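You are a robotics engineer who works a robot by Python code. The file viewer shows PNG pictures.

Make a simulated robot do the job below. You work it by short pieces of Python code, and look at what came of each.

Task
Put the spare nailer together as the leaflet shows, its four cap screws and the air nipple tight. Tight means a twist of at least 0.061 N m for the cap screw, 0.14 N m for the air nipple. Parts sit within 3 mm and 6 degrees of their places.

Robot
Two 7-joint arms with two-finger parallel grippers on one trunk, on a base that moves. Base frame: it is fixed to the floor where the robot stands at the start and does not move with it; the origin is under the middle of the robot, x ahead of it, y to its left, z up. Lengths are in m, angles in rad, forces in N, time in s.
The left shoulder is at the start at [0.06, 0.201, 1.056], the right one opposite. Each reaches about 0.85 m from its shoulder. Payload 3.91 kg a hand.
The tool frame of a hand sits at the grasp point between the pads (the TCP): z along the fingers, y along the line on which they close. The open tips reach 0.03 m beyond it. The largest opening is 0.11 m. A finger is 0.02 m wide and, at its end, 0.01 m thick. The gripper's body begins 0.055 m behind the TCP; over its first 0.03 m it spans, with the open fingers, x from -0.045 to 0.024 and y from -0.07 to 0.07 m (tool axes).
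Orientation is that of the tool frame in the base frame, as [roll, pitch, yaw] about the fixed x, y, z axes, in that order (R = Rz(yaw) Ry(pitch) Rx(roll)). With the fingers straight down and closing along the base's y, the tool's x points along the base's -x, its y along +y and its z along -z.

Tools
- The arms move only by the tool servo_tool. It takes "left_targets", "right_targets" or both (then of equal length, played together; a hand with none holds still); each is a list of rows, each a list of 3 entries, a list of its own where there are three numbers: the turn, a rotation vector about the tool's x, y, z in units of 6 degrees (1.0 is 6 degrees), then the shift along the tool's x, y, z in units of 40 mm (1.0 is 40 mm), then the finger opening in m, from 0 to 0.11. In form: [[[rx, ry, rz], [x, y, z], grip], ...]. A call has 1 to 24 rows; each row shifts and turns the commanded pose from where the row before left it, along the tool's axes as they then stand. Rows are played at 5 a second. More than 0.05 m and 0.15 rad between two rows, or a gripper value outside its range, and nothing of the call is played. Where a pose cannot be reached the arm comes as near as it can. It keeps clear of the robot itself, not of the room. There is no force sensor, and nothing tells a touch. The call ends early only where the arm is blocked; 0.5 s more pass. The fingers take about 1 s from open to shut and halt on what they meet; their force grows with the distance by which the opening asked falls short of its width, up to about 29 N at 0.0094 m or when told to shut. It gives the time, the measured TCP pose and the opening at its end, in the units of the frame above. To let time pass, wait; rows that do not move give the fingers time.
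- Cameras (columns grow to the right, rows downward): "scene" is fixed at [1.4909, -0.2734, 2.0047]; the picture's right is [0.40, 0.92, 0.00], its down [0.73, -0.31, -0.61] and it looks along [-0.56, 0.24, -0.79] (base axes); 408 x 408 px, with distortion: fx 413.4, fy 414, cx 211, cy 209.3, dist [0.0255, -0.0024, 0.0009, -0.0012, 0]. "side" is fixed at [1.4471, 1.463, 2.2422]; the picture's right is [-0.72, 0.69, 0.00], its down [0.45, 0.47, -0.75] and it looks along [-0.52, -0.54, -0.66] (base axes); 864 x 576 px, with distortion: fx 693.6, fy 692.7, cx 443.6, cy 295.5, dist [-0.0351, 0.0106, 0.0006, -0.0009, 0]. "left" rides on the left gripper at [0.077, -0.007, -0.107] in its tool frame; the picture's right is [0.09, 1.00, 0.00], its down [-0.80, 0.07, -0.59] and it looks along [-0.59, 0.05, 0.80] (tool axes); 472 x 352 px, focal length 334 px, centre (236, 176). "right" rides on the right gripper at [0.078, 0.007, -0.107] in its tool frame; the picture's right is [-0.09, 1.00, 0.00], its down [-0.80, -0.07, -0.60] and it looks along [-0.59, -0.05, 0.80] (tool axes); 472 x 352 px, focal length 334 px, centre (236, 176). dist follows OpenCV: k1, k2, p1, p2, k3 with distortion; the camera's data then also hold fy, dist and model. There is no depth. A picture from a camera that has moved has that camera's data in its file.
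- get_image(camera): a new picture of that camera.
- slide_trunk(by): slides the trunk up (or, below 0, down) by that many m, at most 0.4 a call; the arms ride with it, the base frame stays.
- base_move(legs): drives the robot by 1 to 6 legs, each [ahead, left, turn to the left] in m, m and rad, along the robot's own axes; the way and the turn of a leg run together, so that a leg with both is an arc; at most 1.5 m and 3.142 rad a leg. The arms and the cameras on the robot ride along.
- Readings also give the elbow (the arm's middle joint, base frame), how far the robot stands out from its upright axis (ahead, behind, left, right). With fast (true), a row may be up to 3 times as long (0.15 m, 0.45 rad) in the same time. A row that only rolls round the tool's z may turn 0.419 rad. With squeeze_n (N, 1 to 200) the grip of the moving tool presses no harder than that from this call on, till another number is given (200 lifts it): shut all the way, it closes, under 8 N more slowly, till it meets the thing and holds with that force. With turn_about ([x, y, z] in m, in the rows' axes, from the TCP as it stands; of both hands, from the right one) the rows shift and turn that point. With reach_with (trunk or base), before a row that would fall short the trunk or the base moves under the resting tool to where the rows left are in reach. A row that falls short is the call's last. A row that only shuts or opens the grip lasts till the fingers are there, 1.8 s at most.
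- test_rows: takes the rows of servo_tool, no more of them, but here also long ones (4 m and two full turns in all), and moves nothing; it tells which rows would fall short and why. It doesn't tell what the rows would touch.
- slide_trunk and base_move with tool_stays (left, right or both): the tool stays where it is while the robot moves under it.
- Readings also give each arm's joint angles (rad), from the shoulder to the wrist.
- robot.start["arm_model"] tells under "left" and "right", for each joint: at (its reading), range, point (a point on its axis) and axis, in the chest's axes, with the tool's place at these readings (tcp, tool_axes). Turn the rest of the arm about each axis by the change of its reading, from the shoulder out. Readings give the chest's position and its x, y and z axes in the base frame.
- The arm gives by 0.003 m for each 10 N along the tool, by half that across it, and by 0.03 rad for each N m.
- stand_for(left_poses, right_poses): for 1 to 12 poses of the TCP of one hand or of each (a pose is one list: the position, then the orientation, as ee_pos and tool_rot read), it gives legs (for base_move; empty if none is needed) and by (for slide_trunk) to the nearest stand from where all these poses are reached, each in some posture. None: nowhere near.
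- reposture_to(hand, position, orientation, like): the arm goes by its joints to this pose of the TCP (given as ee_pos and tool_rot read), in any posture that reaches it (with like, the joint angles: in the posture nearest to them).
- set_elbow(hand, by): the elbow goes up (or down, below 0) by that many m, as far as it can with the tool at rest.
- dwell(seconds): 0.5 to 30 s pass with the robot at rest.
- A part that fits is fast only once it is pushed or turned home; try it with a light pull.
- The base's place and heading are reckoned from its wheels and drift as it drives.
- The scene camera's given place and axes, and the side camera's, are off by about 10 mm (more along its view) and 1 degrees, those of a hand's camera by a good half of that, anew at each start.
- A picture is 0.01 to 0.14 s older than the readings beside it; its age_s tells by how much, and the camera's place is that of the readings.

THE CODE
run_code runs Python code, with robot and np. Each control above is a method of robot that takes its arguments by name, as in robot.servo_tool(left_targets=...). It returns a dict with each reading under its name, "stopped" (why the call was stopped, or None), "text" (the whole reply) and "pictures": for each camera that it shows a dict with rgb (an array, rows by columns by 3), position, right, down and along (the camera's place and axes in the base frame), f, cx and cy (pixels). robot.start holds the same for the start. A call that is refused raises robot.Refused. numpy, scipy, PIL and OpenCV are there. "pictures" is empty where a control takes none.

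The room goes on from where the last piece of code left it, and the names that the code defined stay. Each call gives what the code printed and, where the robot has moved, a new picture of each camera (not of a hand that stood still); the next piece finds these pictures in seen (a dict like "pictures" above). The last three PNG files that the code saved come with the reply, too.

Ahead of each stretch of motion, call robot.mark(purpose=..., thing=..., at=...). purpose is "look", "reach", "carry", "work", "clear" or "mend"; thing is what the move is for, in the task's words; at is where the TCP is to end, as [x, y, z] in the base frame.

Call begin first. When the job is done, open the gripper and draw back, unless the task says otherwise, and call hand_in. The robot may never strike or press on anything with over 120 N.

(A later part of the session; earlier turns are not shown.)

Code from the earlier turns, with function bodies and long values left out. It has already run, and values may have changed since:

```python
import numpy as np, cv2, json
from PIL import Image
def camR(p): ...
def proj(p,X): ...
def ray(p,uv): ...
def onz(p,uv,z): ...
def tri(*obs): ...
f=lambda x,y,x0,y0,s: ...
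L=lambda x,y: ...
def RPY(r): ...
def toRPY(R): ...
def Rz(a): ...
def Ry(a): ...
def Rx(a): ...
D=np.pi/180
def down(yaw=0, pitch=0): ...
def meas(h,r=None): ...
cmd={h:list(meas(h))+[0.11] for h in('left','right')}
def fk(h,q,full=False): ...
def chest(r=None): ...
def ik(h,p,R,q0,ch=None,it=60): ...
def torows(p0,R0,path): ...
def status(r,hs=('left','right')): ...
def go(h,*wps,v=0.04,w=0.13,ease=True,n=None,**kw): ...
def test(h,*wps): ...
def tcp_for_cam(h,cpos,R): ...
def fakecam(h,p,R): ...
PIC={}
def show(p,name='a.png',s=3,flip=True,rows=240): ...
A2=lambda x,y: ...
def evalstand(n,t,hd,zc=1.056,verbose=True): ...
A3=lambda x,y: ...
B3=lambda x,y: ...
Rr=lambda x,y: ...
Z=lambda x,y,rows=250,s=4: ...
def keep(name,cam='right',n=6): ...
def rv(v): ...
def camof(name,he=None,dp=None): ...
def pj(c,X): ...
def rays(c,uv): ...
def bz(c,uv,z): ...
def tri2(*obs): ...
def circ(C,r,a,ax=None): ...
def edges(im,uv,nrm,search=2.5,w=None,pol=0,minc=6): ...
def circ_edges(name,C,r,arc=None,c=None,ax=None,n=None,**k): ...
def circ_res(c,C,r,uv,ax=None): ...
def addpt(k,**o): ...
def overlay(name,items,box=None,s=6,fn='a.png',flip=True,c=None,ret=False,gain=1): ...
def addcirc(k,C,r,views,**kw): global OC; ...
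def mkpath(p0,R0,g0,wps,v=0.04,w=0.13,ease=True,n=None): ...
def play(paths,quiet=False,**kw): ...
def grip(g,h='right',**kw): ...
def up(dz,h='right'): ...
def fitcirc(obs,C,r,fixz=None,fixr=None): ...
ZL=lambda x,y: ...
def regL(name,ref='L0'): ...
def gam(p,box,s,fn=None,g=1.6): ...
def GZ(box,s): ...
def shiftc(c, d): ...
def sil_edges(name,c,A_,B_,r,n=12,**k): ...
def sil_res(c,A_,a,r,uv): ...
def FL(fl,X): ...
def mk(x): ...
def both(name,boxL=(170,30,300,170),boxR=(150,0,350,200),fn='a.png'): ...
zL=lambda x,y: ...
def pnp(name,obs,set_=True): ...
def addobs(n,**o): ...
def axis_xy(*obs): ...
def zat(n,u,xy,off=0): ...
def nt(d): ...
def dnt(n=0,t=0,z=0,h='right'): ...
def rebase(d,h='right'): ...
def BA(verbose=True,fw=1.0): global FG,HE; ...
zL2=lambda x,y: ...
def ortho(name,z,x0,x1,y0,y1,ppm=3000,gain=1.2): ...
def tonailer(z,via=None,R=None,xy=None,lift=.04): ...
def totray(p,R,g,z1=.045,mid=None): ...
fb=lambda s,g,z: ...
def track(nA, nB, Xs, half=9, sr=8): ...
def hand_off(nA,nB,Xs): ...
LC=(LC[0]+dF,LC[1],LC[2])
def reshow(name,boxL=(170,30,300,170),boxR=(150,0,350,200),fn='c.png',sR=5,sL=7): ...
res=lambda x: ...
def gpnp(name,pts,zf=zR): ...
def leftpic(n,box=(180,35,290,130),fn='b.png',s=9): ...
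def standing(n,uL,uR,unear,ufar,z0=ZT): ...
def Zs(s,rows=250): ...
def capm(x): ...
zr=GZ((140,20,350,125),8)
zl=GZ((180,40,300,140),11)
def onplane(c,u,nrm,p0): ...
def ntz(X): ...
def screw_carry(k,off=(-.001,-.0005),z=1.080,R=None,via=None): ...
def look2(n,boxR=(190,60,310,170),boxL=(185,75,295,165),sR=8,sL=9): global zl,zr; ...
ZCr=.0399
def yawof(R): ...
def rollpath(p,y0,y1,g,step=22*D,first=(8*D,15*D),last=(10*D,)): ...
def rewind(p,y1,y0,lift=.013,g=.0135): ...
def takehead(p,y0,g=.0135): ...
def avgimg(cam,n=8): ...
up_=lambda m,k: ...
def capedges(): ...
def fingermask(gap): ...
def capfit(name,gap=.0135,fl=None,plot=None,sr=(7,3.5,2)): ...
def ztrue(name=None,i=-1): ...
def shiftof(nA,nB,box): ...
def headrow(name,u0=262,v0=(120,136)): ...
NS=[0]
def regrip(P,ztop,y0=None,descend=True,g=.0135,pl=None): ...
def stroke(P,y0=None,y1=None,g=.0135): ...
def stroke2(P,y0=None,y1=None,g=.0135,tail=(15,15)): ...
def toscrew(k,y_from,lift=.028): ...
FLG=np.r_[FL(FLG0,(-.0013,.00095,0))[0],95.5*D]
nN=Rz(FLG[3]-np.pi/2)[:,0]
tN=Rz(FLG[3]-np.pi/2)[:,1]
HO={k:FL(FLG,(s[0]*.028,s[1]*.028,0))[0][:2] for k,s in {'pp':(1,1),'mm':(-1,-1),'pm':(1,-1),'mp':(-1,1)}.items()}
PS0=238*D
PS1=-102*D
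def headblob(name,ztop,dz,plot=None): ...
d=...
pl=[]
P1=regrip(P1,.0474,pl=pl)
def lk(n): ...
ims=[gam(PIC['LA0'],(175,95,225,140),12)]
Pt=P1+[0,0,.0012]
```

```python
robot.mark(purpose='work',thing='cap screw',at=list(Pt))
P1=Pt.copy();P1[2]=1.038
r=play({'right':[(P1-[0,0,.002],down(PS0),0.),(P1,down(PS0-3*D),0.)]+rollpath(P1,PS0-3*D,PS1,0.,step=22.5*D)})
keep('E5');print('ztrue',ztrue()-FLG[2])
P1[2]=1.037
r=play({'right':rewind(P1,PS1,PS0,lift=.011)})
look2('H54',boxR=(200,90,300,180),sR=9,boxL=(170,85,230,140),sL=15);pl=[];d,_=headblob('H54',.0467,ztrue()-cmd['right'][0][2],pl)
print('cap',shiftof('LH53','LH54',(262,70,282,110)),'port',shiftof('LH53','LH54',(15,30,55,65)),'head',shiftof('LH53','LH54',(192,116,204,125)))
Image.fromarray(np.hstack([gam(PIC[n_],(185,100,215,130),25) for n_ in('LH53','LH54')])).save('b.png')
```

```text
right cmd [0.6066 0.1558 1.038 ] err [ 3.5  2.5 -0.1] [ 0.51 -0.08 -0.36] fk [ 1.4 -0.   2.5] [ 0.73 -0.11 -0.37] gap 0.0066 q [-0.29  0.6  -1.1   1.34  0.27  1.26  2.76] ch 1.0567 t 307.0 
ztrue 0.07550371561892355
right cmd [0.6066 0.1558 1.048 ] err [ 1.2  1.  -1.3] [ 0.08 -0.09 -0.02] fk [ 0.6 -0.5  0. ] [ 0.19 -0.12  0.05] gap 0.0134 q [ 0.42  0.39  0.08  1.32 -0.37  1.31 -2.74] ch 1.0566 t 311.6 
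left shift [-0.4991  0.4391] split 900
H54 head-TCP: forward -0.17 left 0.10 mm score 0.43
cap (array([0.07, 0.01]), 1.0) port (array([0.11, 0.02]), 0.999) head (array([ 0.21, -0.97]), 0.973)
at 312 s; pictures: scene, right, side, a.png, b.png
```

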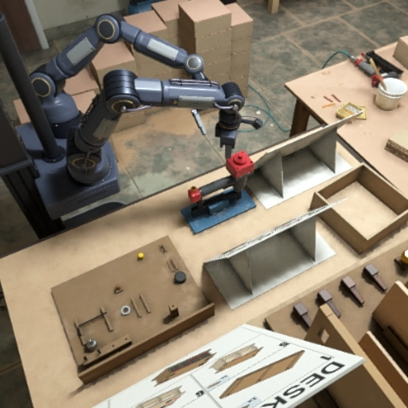

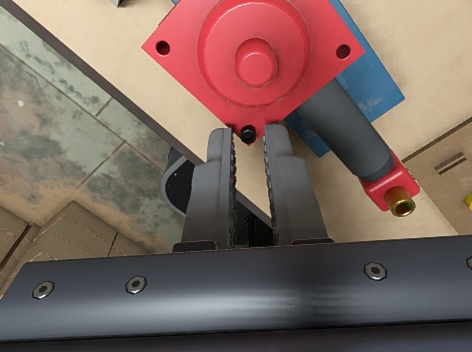

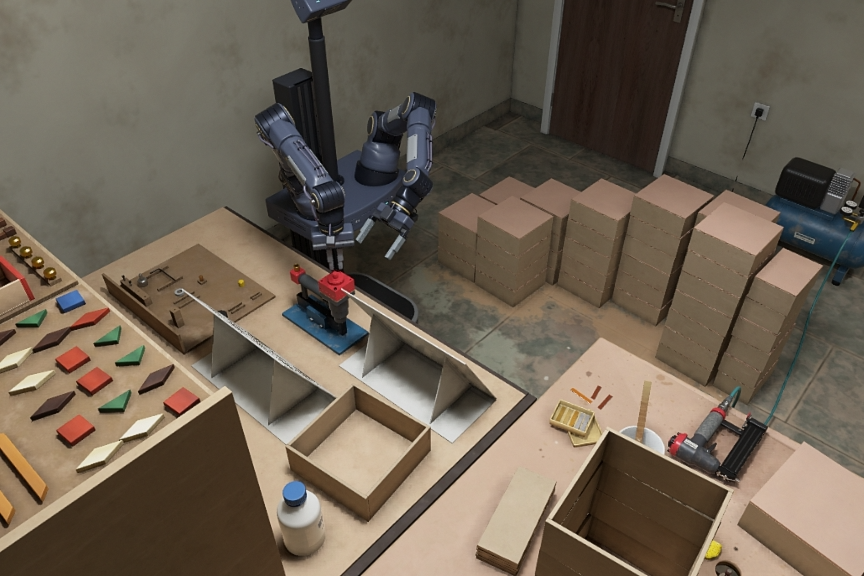

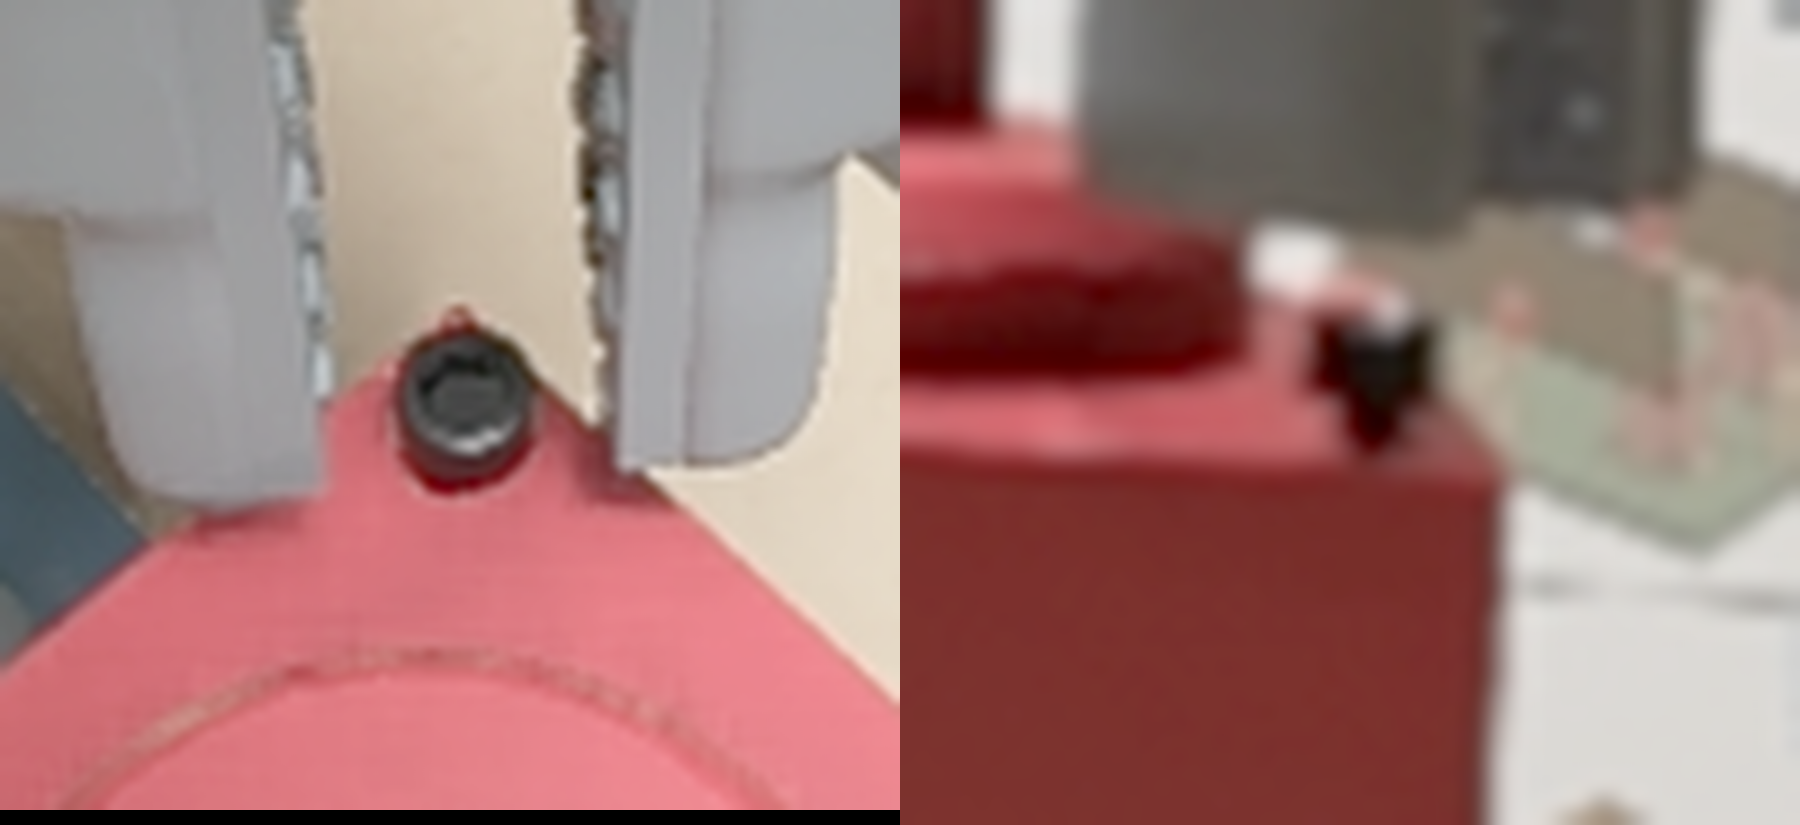

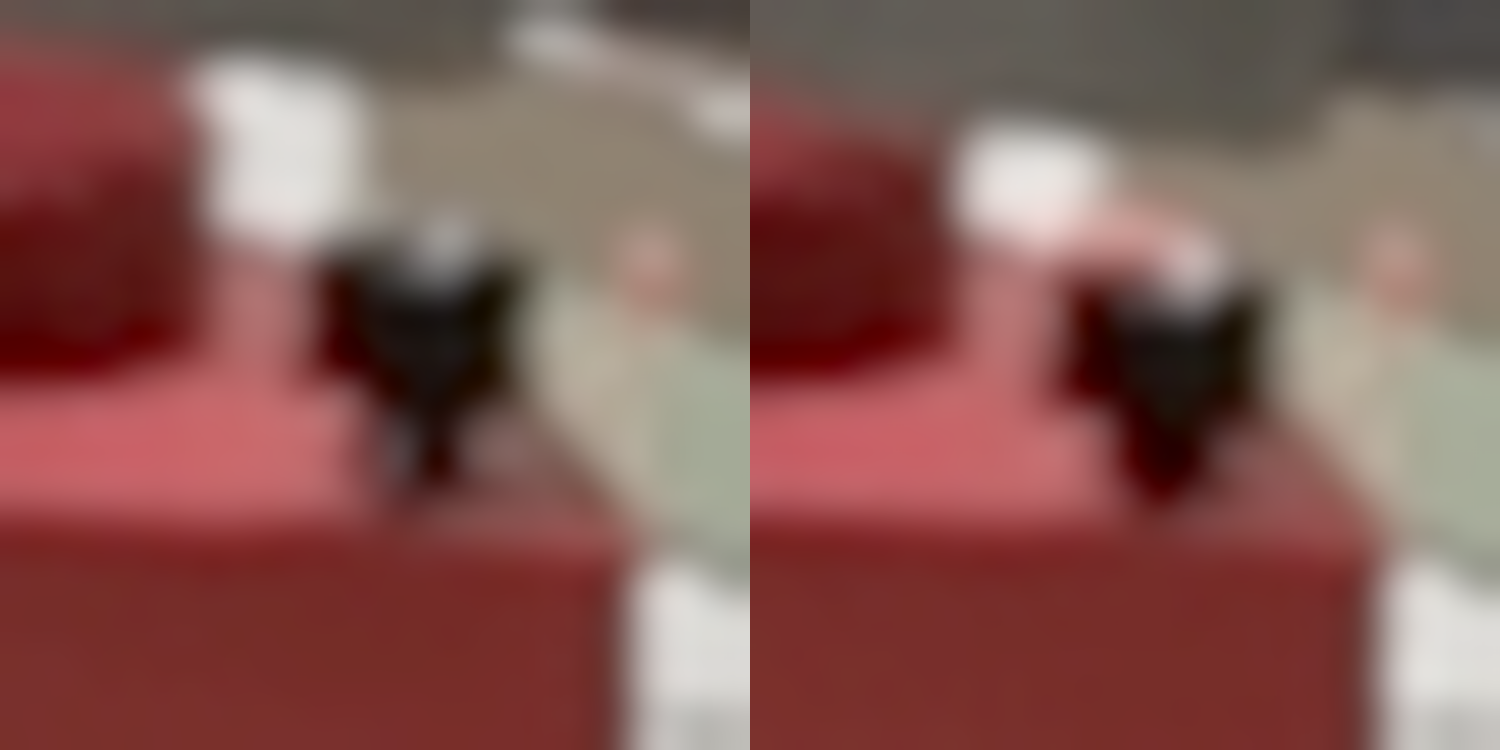

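```python
def trim(P,ztop,zwant,pl=None,out=np.zeros(3)):
    NS[0]+=1;n='R%d'%NS[0];keep(n,n=4);zt=ztrue();d,sc_=headblob(n,ztop,zt-cmd['right'][0][2],pl);print('  ztrue %.1f'%((zt-FLG[2])*1e3))
    assert sc_>.12 and np.linalg.norm(d)<.003 and zt-FLG[2]<ztop+.0302-.001
    P=cmd['right'][0].copy()
    if np.linalg.norm(d)>.0004: P=P+.85*d
    ez=FLG[2]+zwant-zt
    if abs(ez)>.0007: P[2]+=np.clip(.8*ez,-.0012,.0012)
    return P
def descend(P,y0,g): return [(P+[0,0,.006],down(y0),g),(P+[0,0,.0015],down(y0),g),(P.copy(),down(y0),g)]
def back(P,g=.0135,out=np.zeros(3)):
    """open, lift over the boss, wind back and come down round the head again, in one flow"""
    P0=cmd['right'][0].copy();up=P+out+[0,0,.0125]
    pa=[(P0,down(PS1),g),(P0+out+[0,0,.007],down(PS1),g),(up,down(PS1+7*D),g)]+rollpath(up,PS1+7*D,PS0-7*D,g,step=23.5*D,first=(16*D,),last=(16*D,))
    pa+=[(P+out+[0,0,.008],down(PS0-1*D),g),(P+out+[0,0,.003],down(PS0),g),(P+out,down(PS0),g)]
    return play({'right':pa},quiet=True)
pl=[]
play({'right':descend(P1,PS0,.0135)},quiet=True)
for zt_,zw in ((.0467,.0735),(.046,.0732),(.0453,.0728)):
    P1=trim(P1,zt_,zw,pl);r=stroke(P1);back(P1)
P1=trim(P1,.0446,.0725,pl)
lk('H55');print('cap',shiftof('LH53','LH55',(262,70,282,110)),'port',shiftof('LH53','LH55',(15,30,55,65)))
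Image.fromarray(np.hstack(pl)).save('b.png')
```

```text
R5 head-TCP: forward -0.27 left 0.75 mm score 0.36
  ztrue 73.0
right cmd [0.6073 0.1557 1.037 ] err [1.  1.1 0.3] [ 0.34  0.2  -0.25] fk [0.9 0.4 1.7] [ 0.6   0.19 -0.15] gap 0.0067 q [-0.29  0.61 -1.12  1.34  0.29  1.26  2.74] ch 1.0563 t 317.3 
R6 head-TCP: forward -0.33 left 0.29 mm score 0.39
  ztrue 73.2
right cmd [0.6077 0.1558 1.037 ] err [ 0.6  2.5 -0.4] [ 0.22 -0.08  0.04] fk [ 0.5 -0.5  1.4] [ 0.19 -0.   -0.06] gap 0.0064 q [-0.3   0.62 -1.14  1.34  0.31  1.27  2.73] ch 1.0560 t 326.8 
R7 head-TCP: forward 1.44 left -0.42 mm score 0.35
  ztrue 74.2
right cmd [0.6067 0.155  1.0359] err [1.4 3.3 0.4] [ 0.8  -0.08 -0.13] fk [1.5 0.4 2.3] [ 0.87  0.07 -0.21] gap 0.007 q [-0.32  0.64 -1.19  1.35  0.35  1.27  2.7 ] ch 1.0559 t 335.9 
R8 head-TCP: forward -1.25 left -0.93 mm score 0.36
  ztrue 73.3
H55 cmd z 72.3 ztrue 73.3
cap (array([0.2 , 0.02]), 0.997) port (array([ 0.14, -0.02]), 0.998)
at 341 s; pictures: scene, right, side, b.png
```

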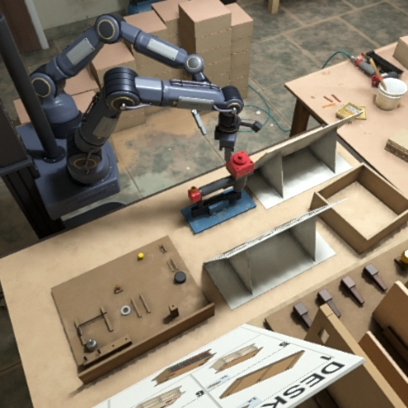

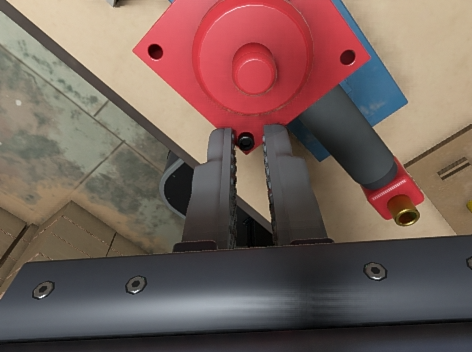

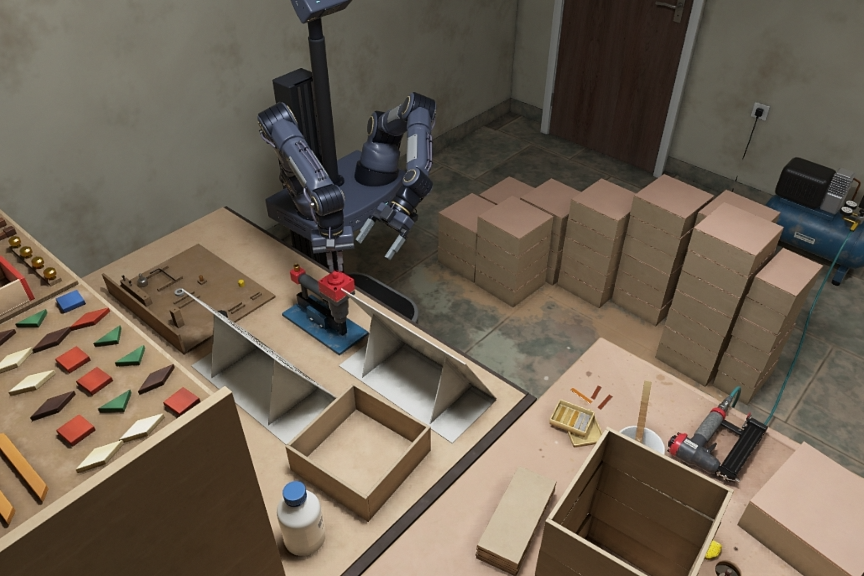

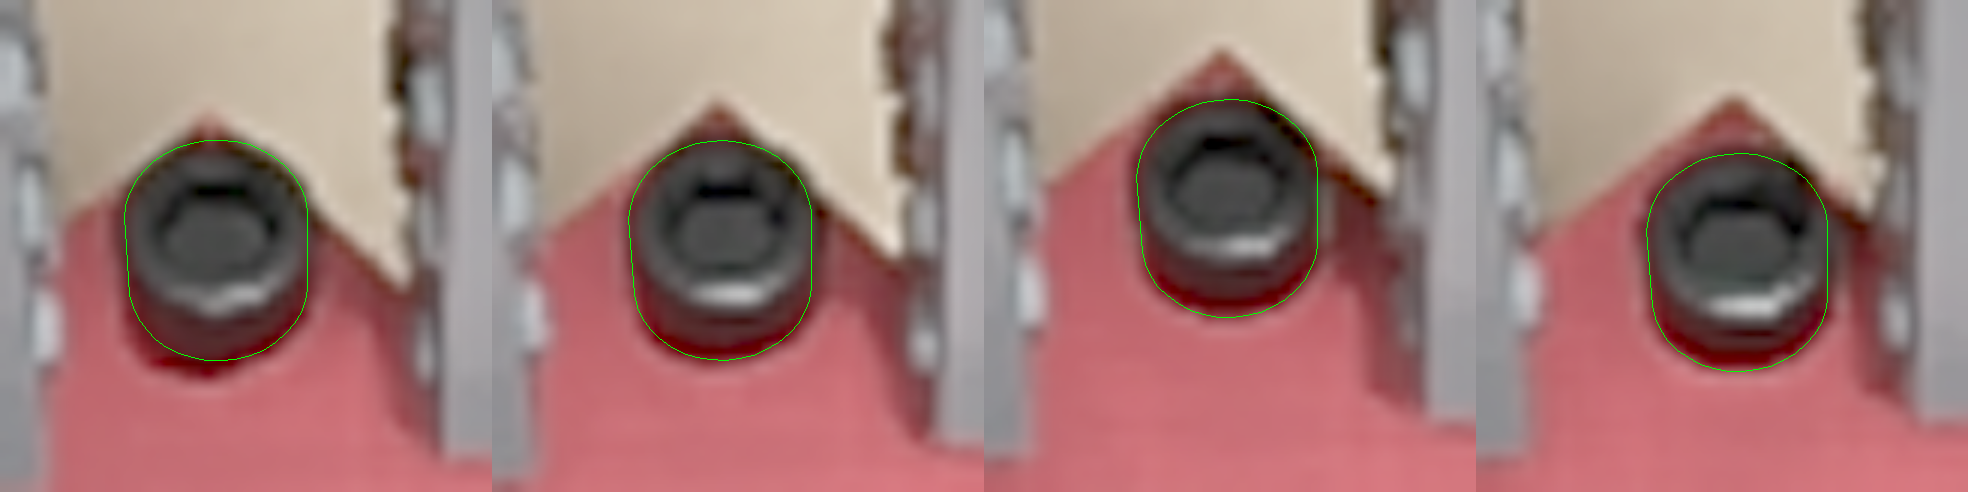

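```python
P1[2]-=.0004
r=stroke2(P1);print('ztrue',ztrue()-FLG[2])
lk('H56');print('cap',shiftof('LH53','LH56',(262,70,282,110)),'port',shiftof('LH53','LH56',(15,30,55,65)))
```

```text
right cmd [0.6066 0.1563 1.0349] err [1.5 0.2 1.2] [0.56 0.15 0.21] fk [ 1.8 -0.3  3.5] [0.54 0.17 0.18] gap 0.0062 q [-0.33  0.66 -1.22  1.34  0.38  1.28  2.68] ch 1.0558 t 346.5 
ztrue 0.07307991830092853
H56 cmd z 71.3 ztrue 73.1
cap (array([ 0.4 , -0.08]), 0.992) port (array([ 0.34, -0.11]), 0.995)
at 347 s; pictures: scene, right, side, c.png
```

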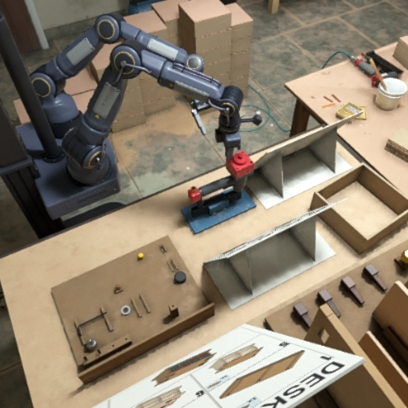

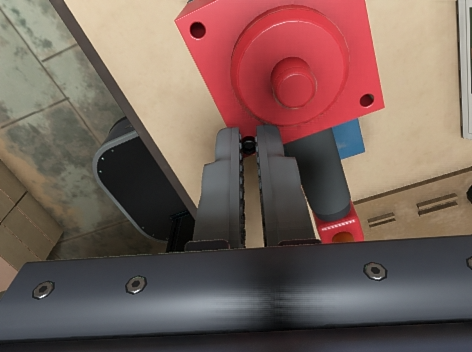

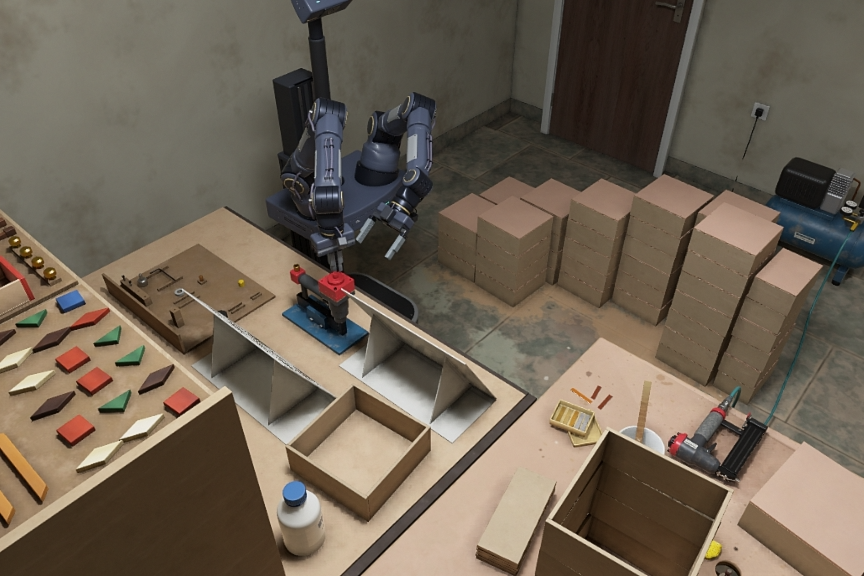

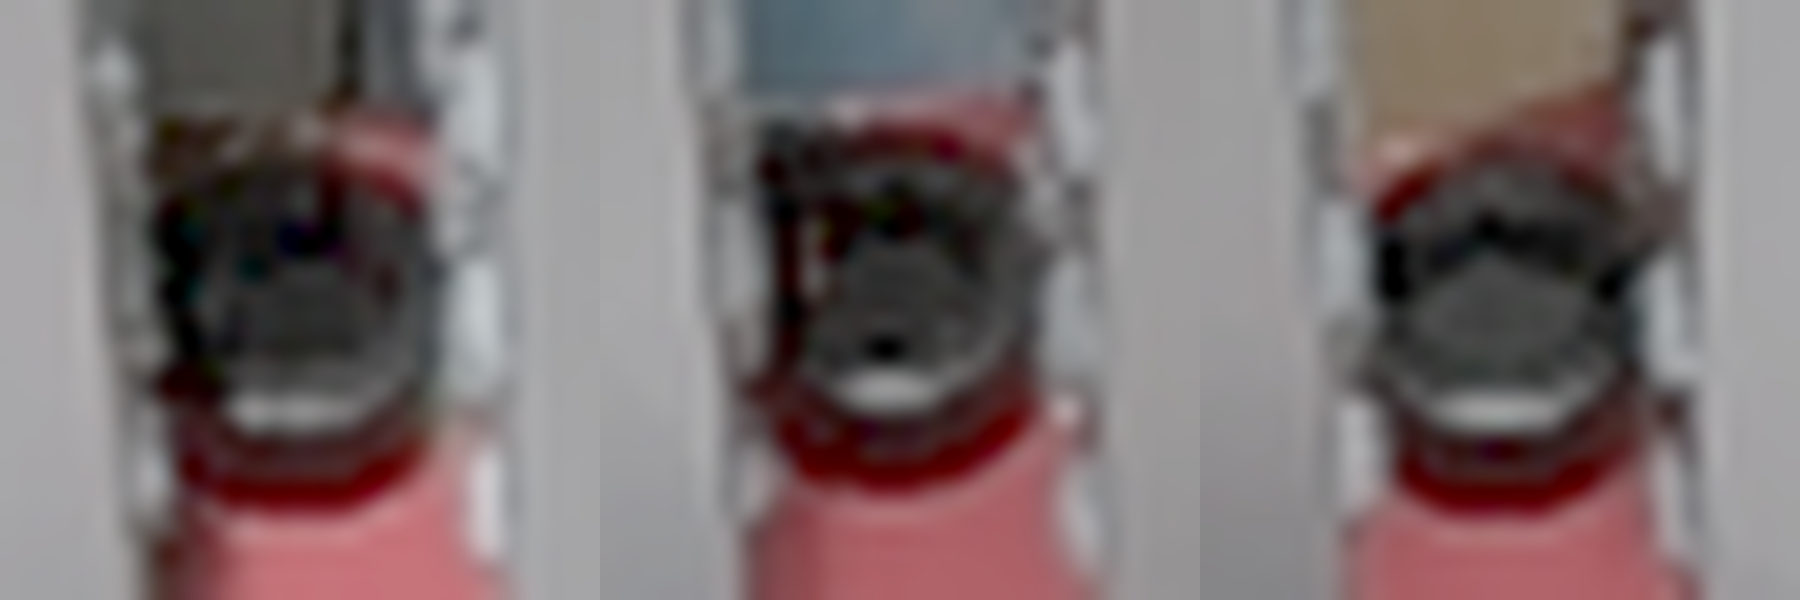

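```python
r=toscrew('s2',PS1)
a=keep('W6',n=10);gam(a,(190,95,310,175),12,'a.png',g=2.2)
b=keep('LW6','left',10);print(regL('LW6')[0]);b['lc']=shiftc(LC,regL('LW6')[0])
Image.fromarray(np.hstack([gam(PIC[n_],(185,100,215,130),25) for n_ in('LH54','LW6')])).save('b.png');print('ztrue',ztrue())
```

```text
right cmd [ 1.0031 -0.4238  0.8612] err [ 3.3  2.9 -0.6] [ 0.05 -0.11  0.15] fk [1.5 2.4 1.5] [ 0.14 -0.06  0.02] gap 0.0186 q [-0.87 -0.99 -2.19  0.77 -0.71  1.28 -0.1 ] ch 1.0568 t 354.2 
[ 0.078 -0.031]
ztrue 0.8616056117387729
at 354 s; pictures: scene, right, side, a.png, b.png
```

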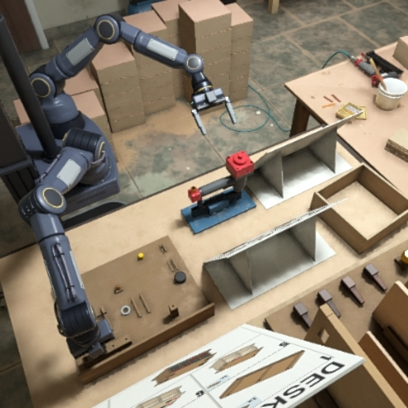

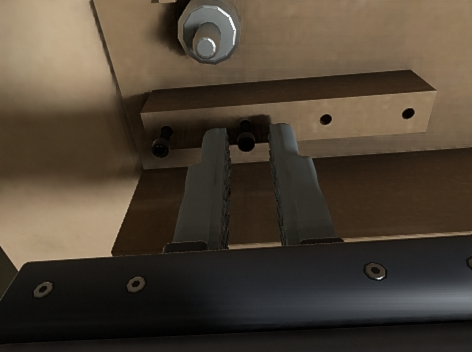

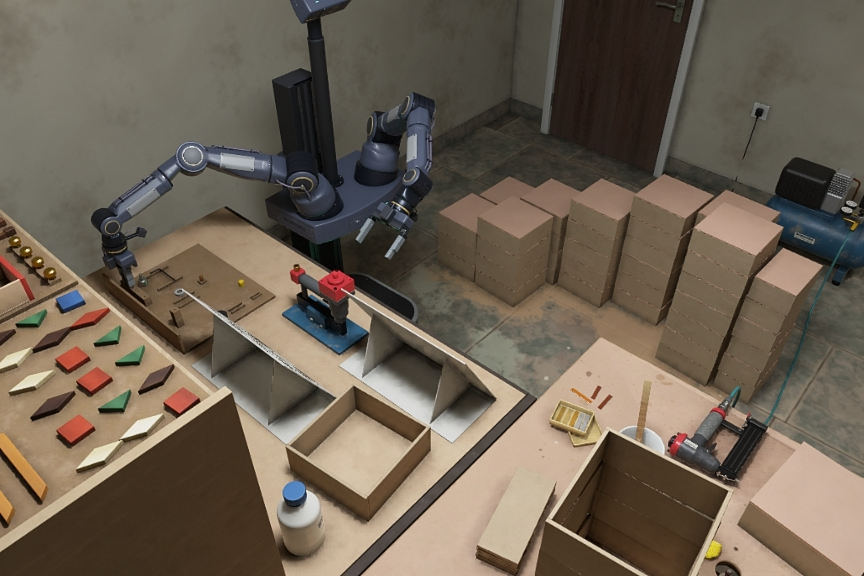

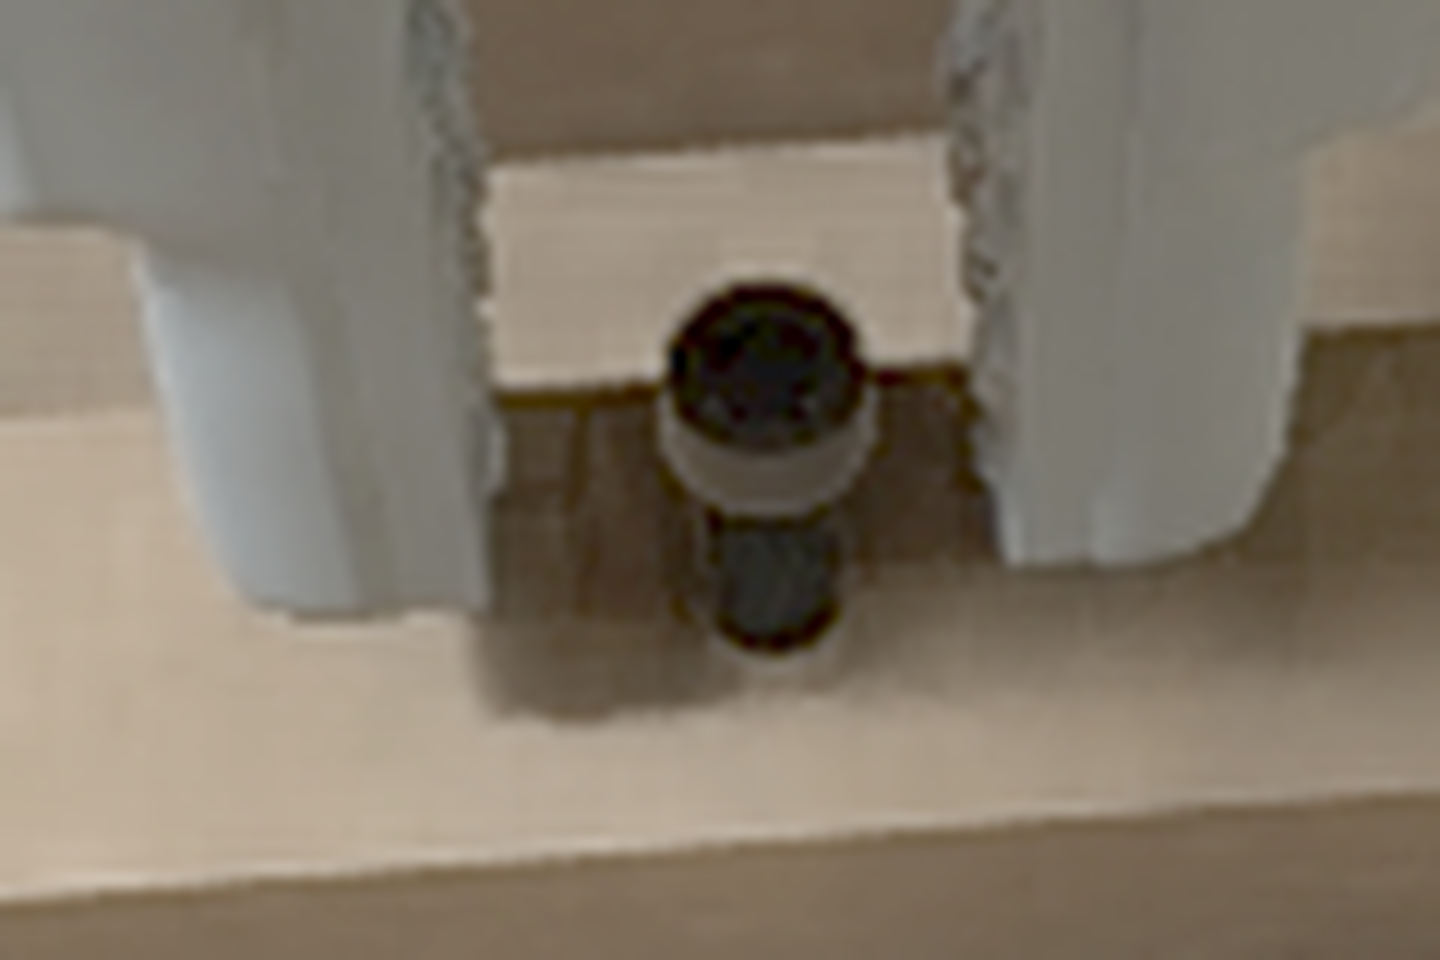

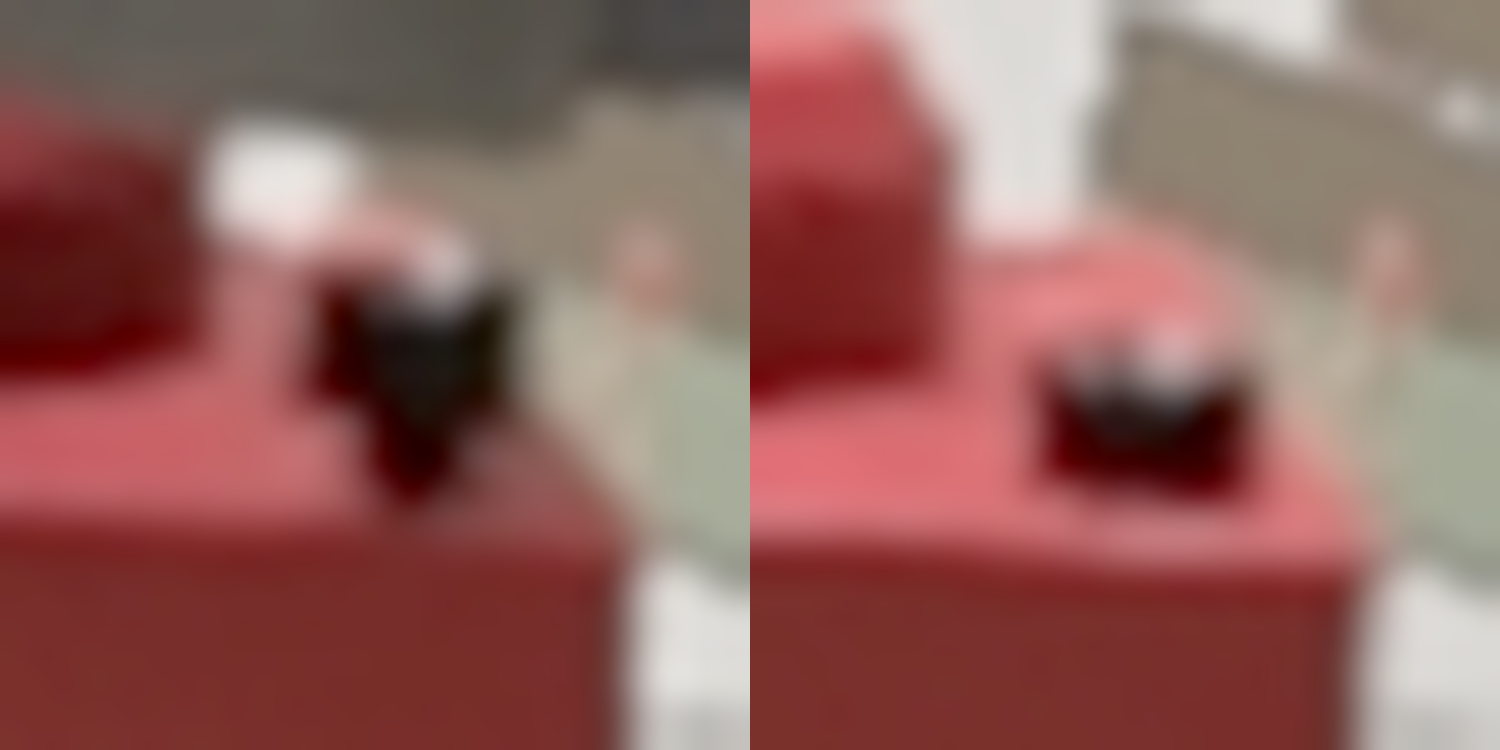

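```python
p=dnt(-1.1,-1.1,-1.2)
r=play({'right':[(p,cmd['right'][1],.018),(p,cmd['right'][1],.018),(p,cmd['right'][1],0.0)]})
a=keep('W7',n=10);gam(a,(190,95,310,175),12,'a.png',g=2.2);print(ztrue())
```

```text
right cmd [ 1.0021 -0.425   0.86  ] err [ 2.8  2.  -0.3] [0.03 0.   0.15] fk [1.3 3.4 1.3] [0.16 0.01 0.11] gap 0.0069 q [-0.87 -0.99 -2.19  0.78 -0.71  1.27 -0.1 ] ch 1.0568 t 355.5 
0.8604727991441932
at 356 s; pictures: scene, right, side, a.png
```

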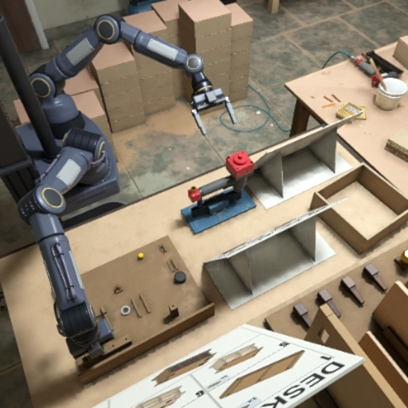

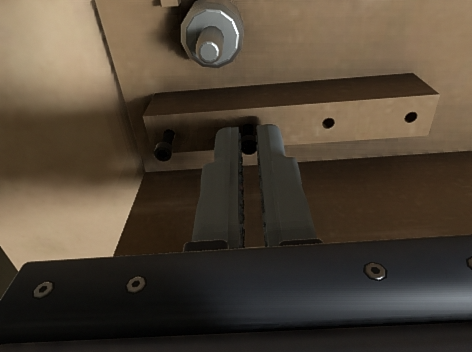

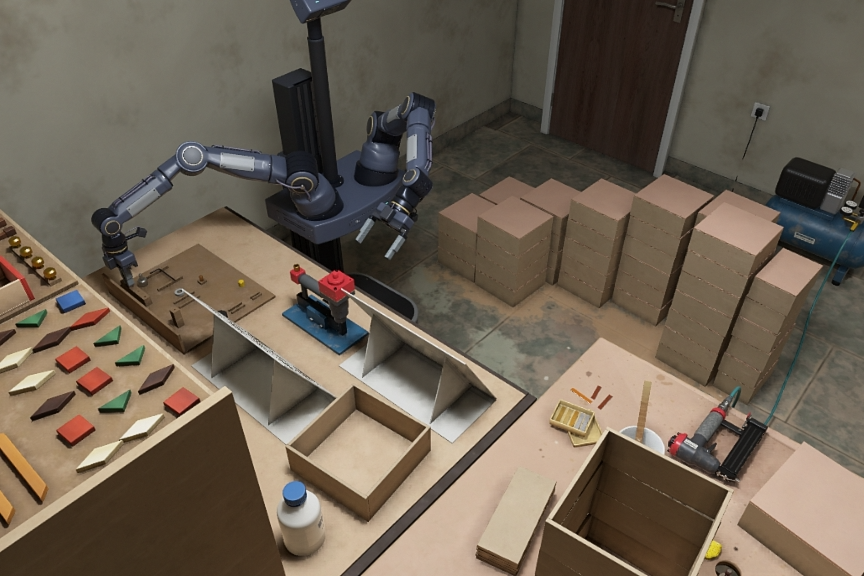

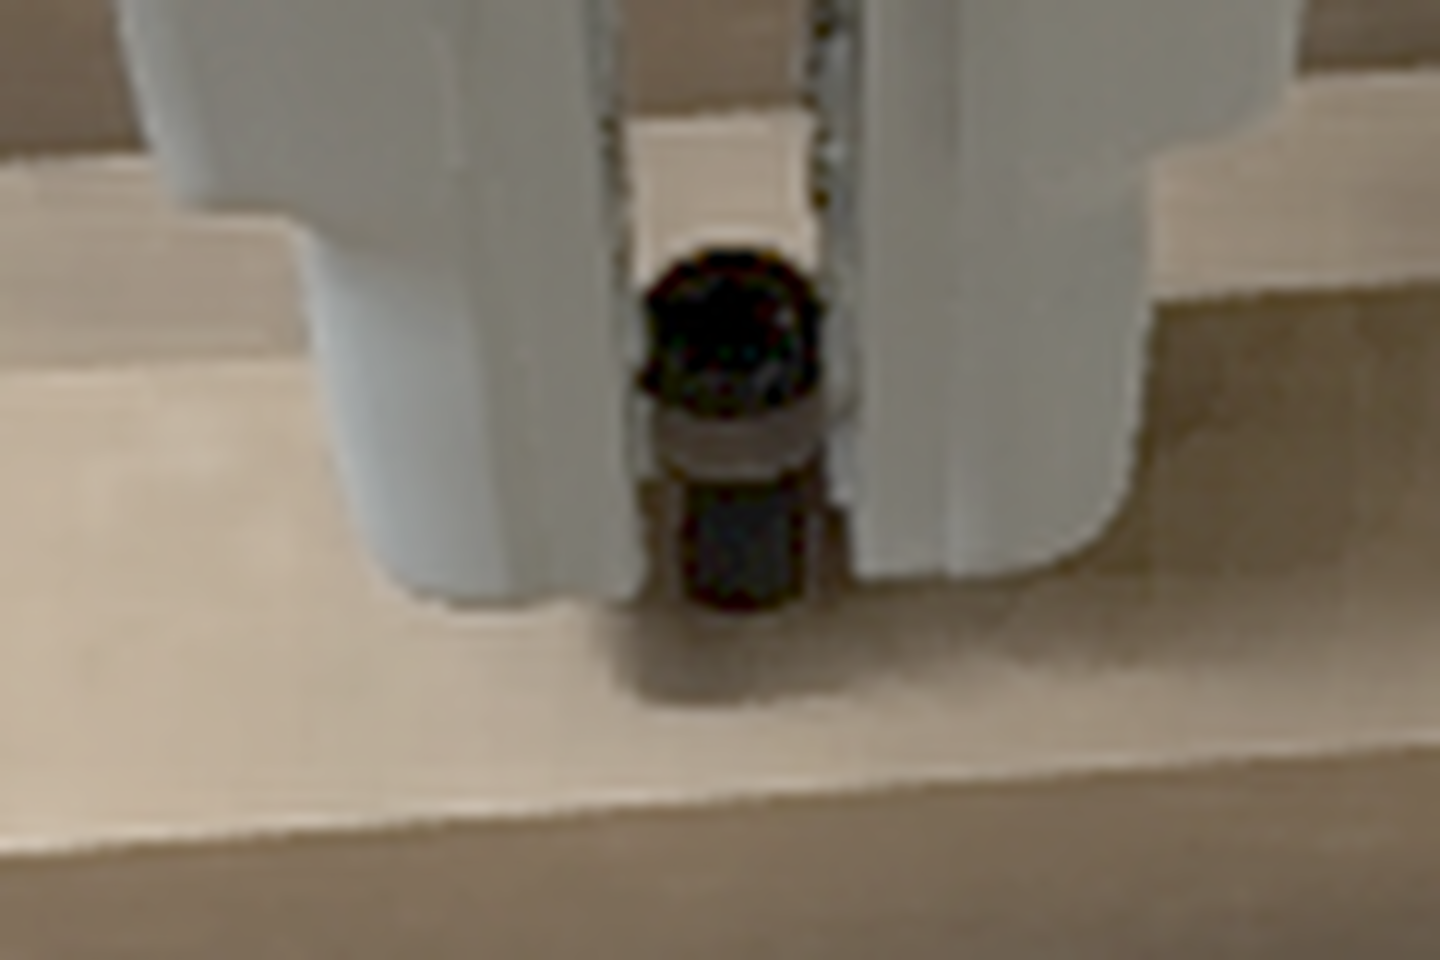

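```python
FLG=np.r_[FL(FLG,(.0003,-.0011,0))[0],95.8*D];YN=FLG[3]
def setF():
    global nN,tN,HO,YN
    YN=FLG[3];nN=Rz(FLG[3]-np.pi/2)[:,0];tN=Rz(FLG[3]-np.pi/2)[:,1]
    HO={k:FL(FLG,(s[0]*.028,s[1]*.028,0))[0][:2] for k,s in {'pp':(1,1),'mm':(-1,-1),'pm':(1,-1),'mp':(-1,1)}.items()}
setF()
r=screw_carry('pm',off=(-.0006,0),z=1.0795,via=[0.695,0.04,1.115])
look2('H57',boxR=(215,75,285,165),sR=10,boxL=(180,85,260,185),sL=9)
```

```text
right cmd [0.6625 0.1627 1.0795] err [0.5 0.6 0.9] [ 0.22  0.11 -0.14] fk [ 0.2 -1.   1.4] [ 0.18  0.11 -0.08] gap 0.0069 q [-0.03  0.54 -0.87  1.1   0.15  1.43 -0.69] ch 1.0559 t 361.5 
left shift [-0.4571  0.3718] split 700
at 362 s; pictures: scene, right, side, a.png
```

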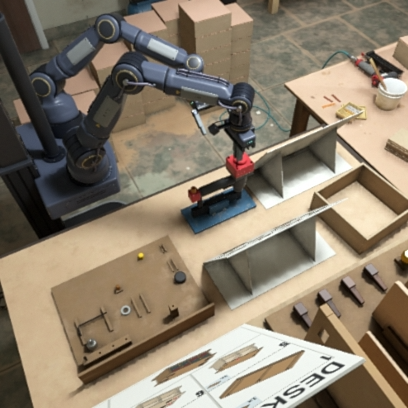

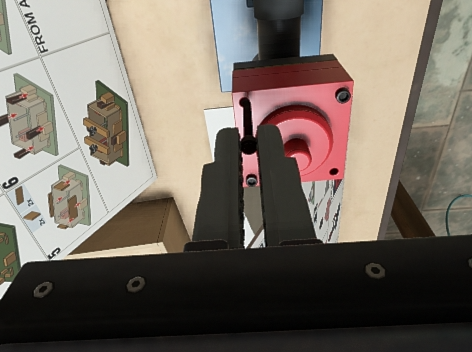

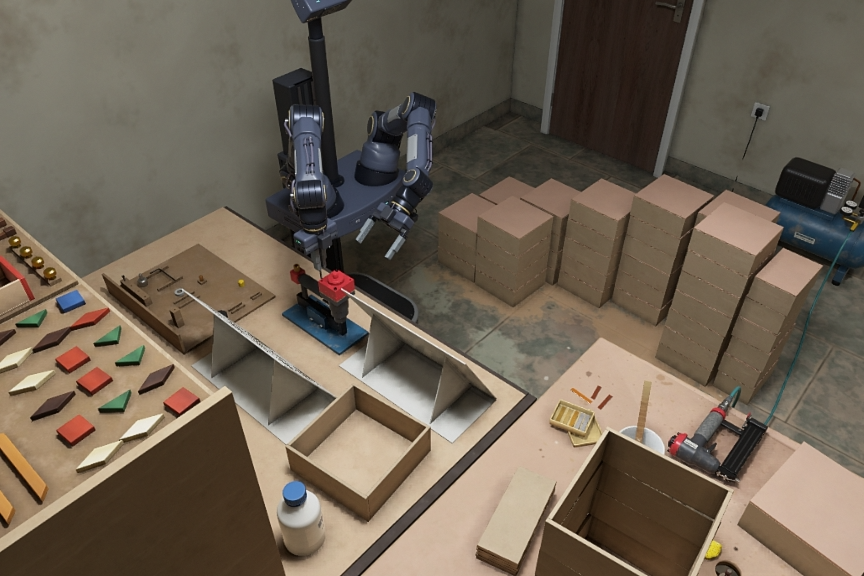

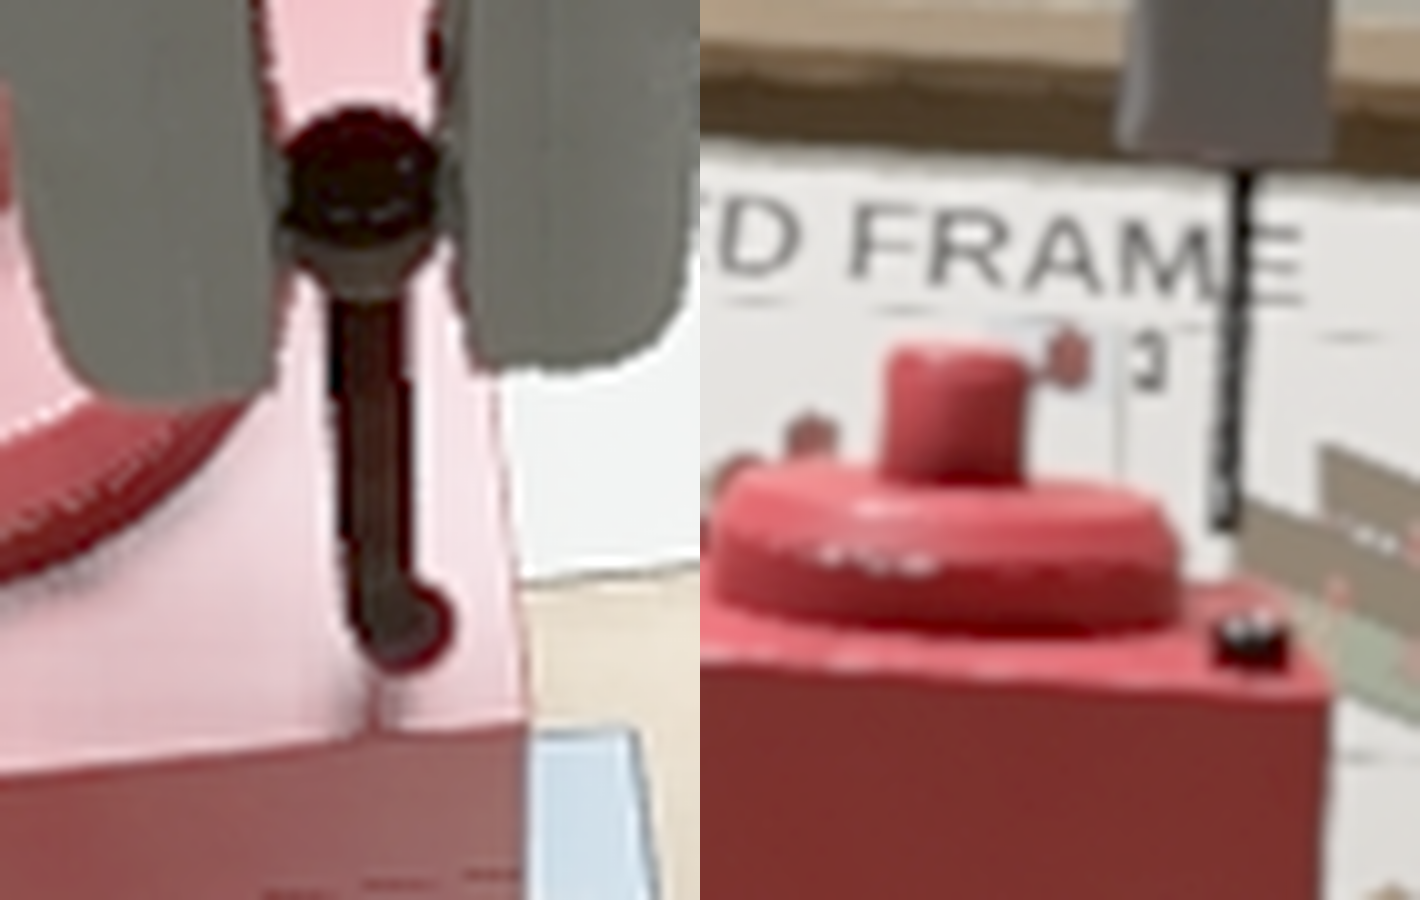

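```python
cl=camof('LH57');c=camof('H57')
print('tip',ntz(onplane(cl,zl(1224,533),nN,FLG[:3]+.027*nN)),'top',ntz(onplane(cl,zl(1244,185),nN,FLG[:3]+.027*nN)),'hole',ntz(onplane(cl,zl(1212,596),nN,FLG[:3]+.028*nN)))
print('ztrue',ztrue()-FLG[2],'stub',ntz(onplane(cl,zl(957,420),nN,FLG[:3])))
dz=ztrue()-cmd['right'][0][2];c=camof('H57',dp=np.r_[0,0,dz,0,0,0])
print('hole R',ntz(bz(c,zr(403,626),FLG[2]+ZCr)))
for z in(.044,.045,.046,.047):print('tip R',z,ntz(bz(c,zr(381,607),FLG[2]+z)))
T,out,Wf=capfit('H57',.007)
```

```text
tip [ 27.  -29.1  46.1] top [ 27.   -28.91  83.89] hole [ 28.   -28.32  39.07]
ztrue 0.11656594476486326 stub [ 0.    0.54 58.87]
hole R [ 28.57 -29.41  39.9 ]
tip R 0.044 [ 27.29 -29.89  44.  ]
tip R 0.045 [ 27.28 -30.33  45.  ]
tip R 0.046 [ 27.26 -30.77  46.  ]
tip R 0.047 [ 27.24 -31.21  47.  ]
H57 n 134 inl 123 TCP in nailer frame [ 27.55 -27.82 116.98] yaw 95.91 tilt [-0.61 -0.49]
at 362 s; pictures: none, as the robot has not moved
```

```python
r=go('right',(dnt(1.1,1.2,-4.2),None),n=2)
look2('H58',boxR=(215,75,285,165),sR=10,boxL=(180,85,260,185),sL=9)
```

```text
right cmd [0.6635 0.164  1.0753] err [0.4 2.4 0.8] [ 0.23 -0.   -0.14] fk [0.  0.9 2.1] [ 0.39 -0.    0.  ] gap 0.0069 q [-0.02  0.55 -0.86  1.1   0.15  1.42 -0.69] ch 1.0559 t 362.4 
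left shift [-0.3927  0.4191] split 700
at 362 s; pictures: scene, right, side, a.png
```

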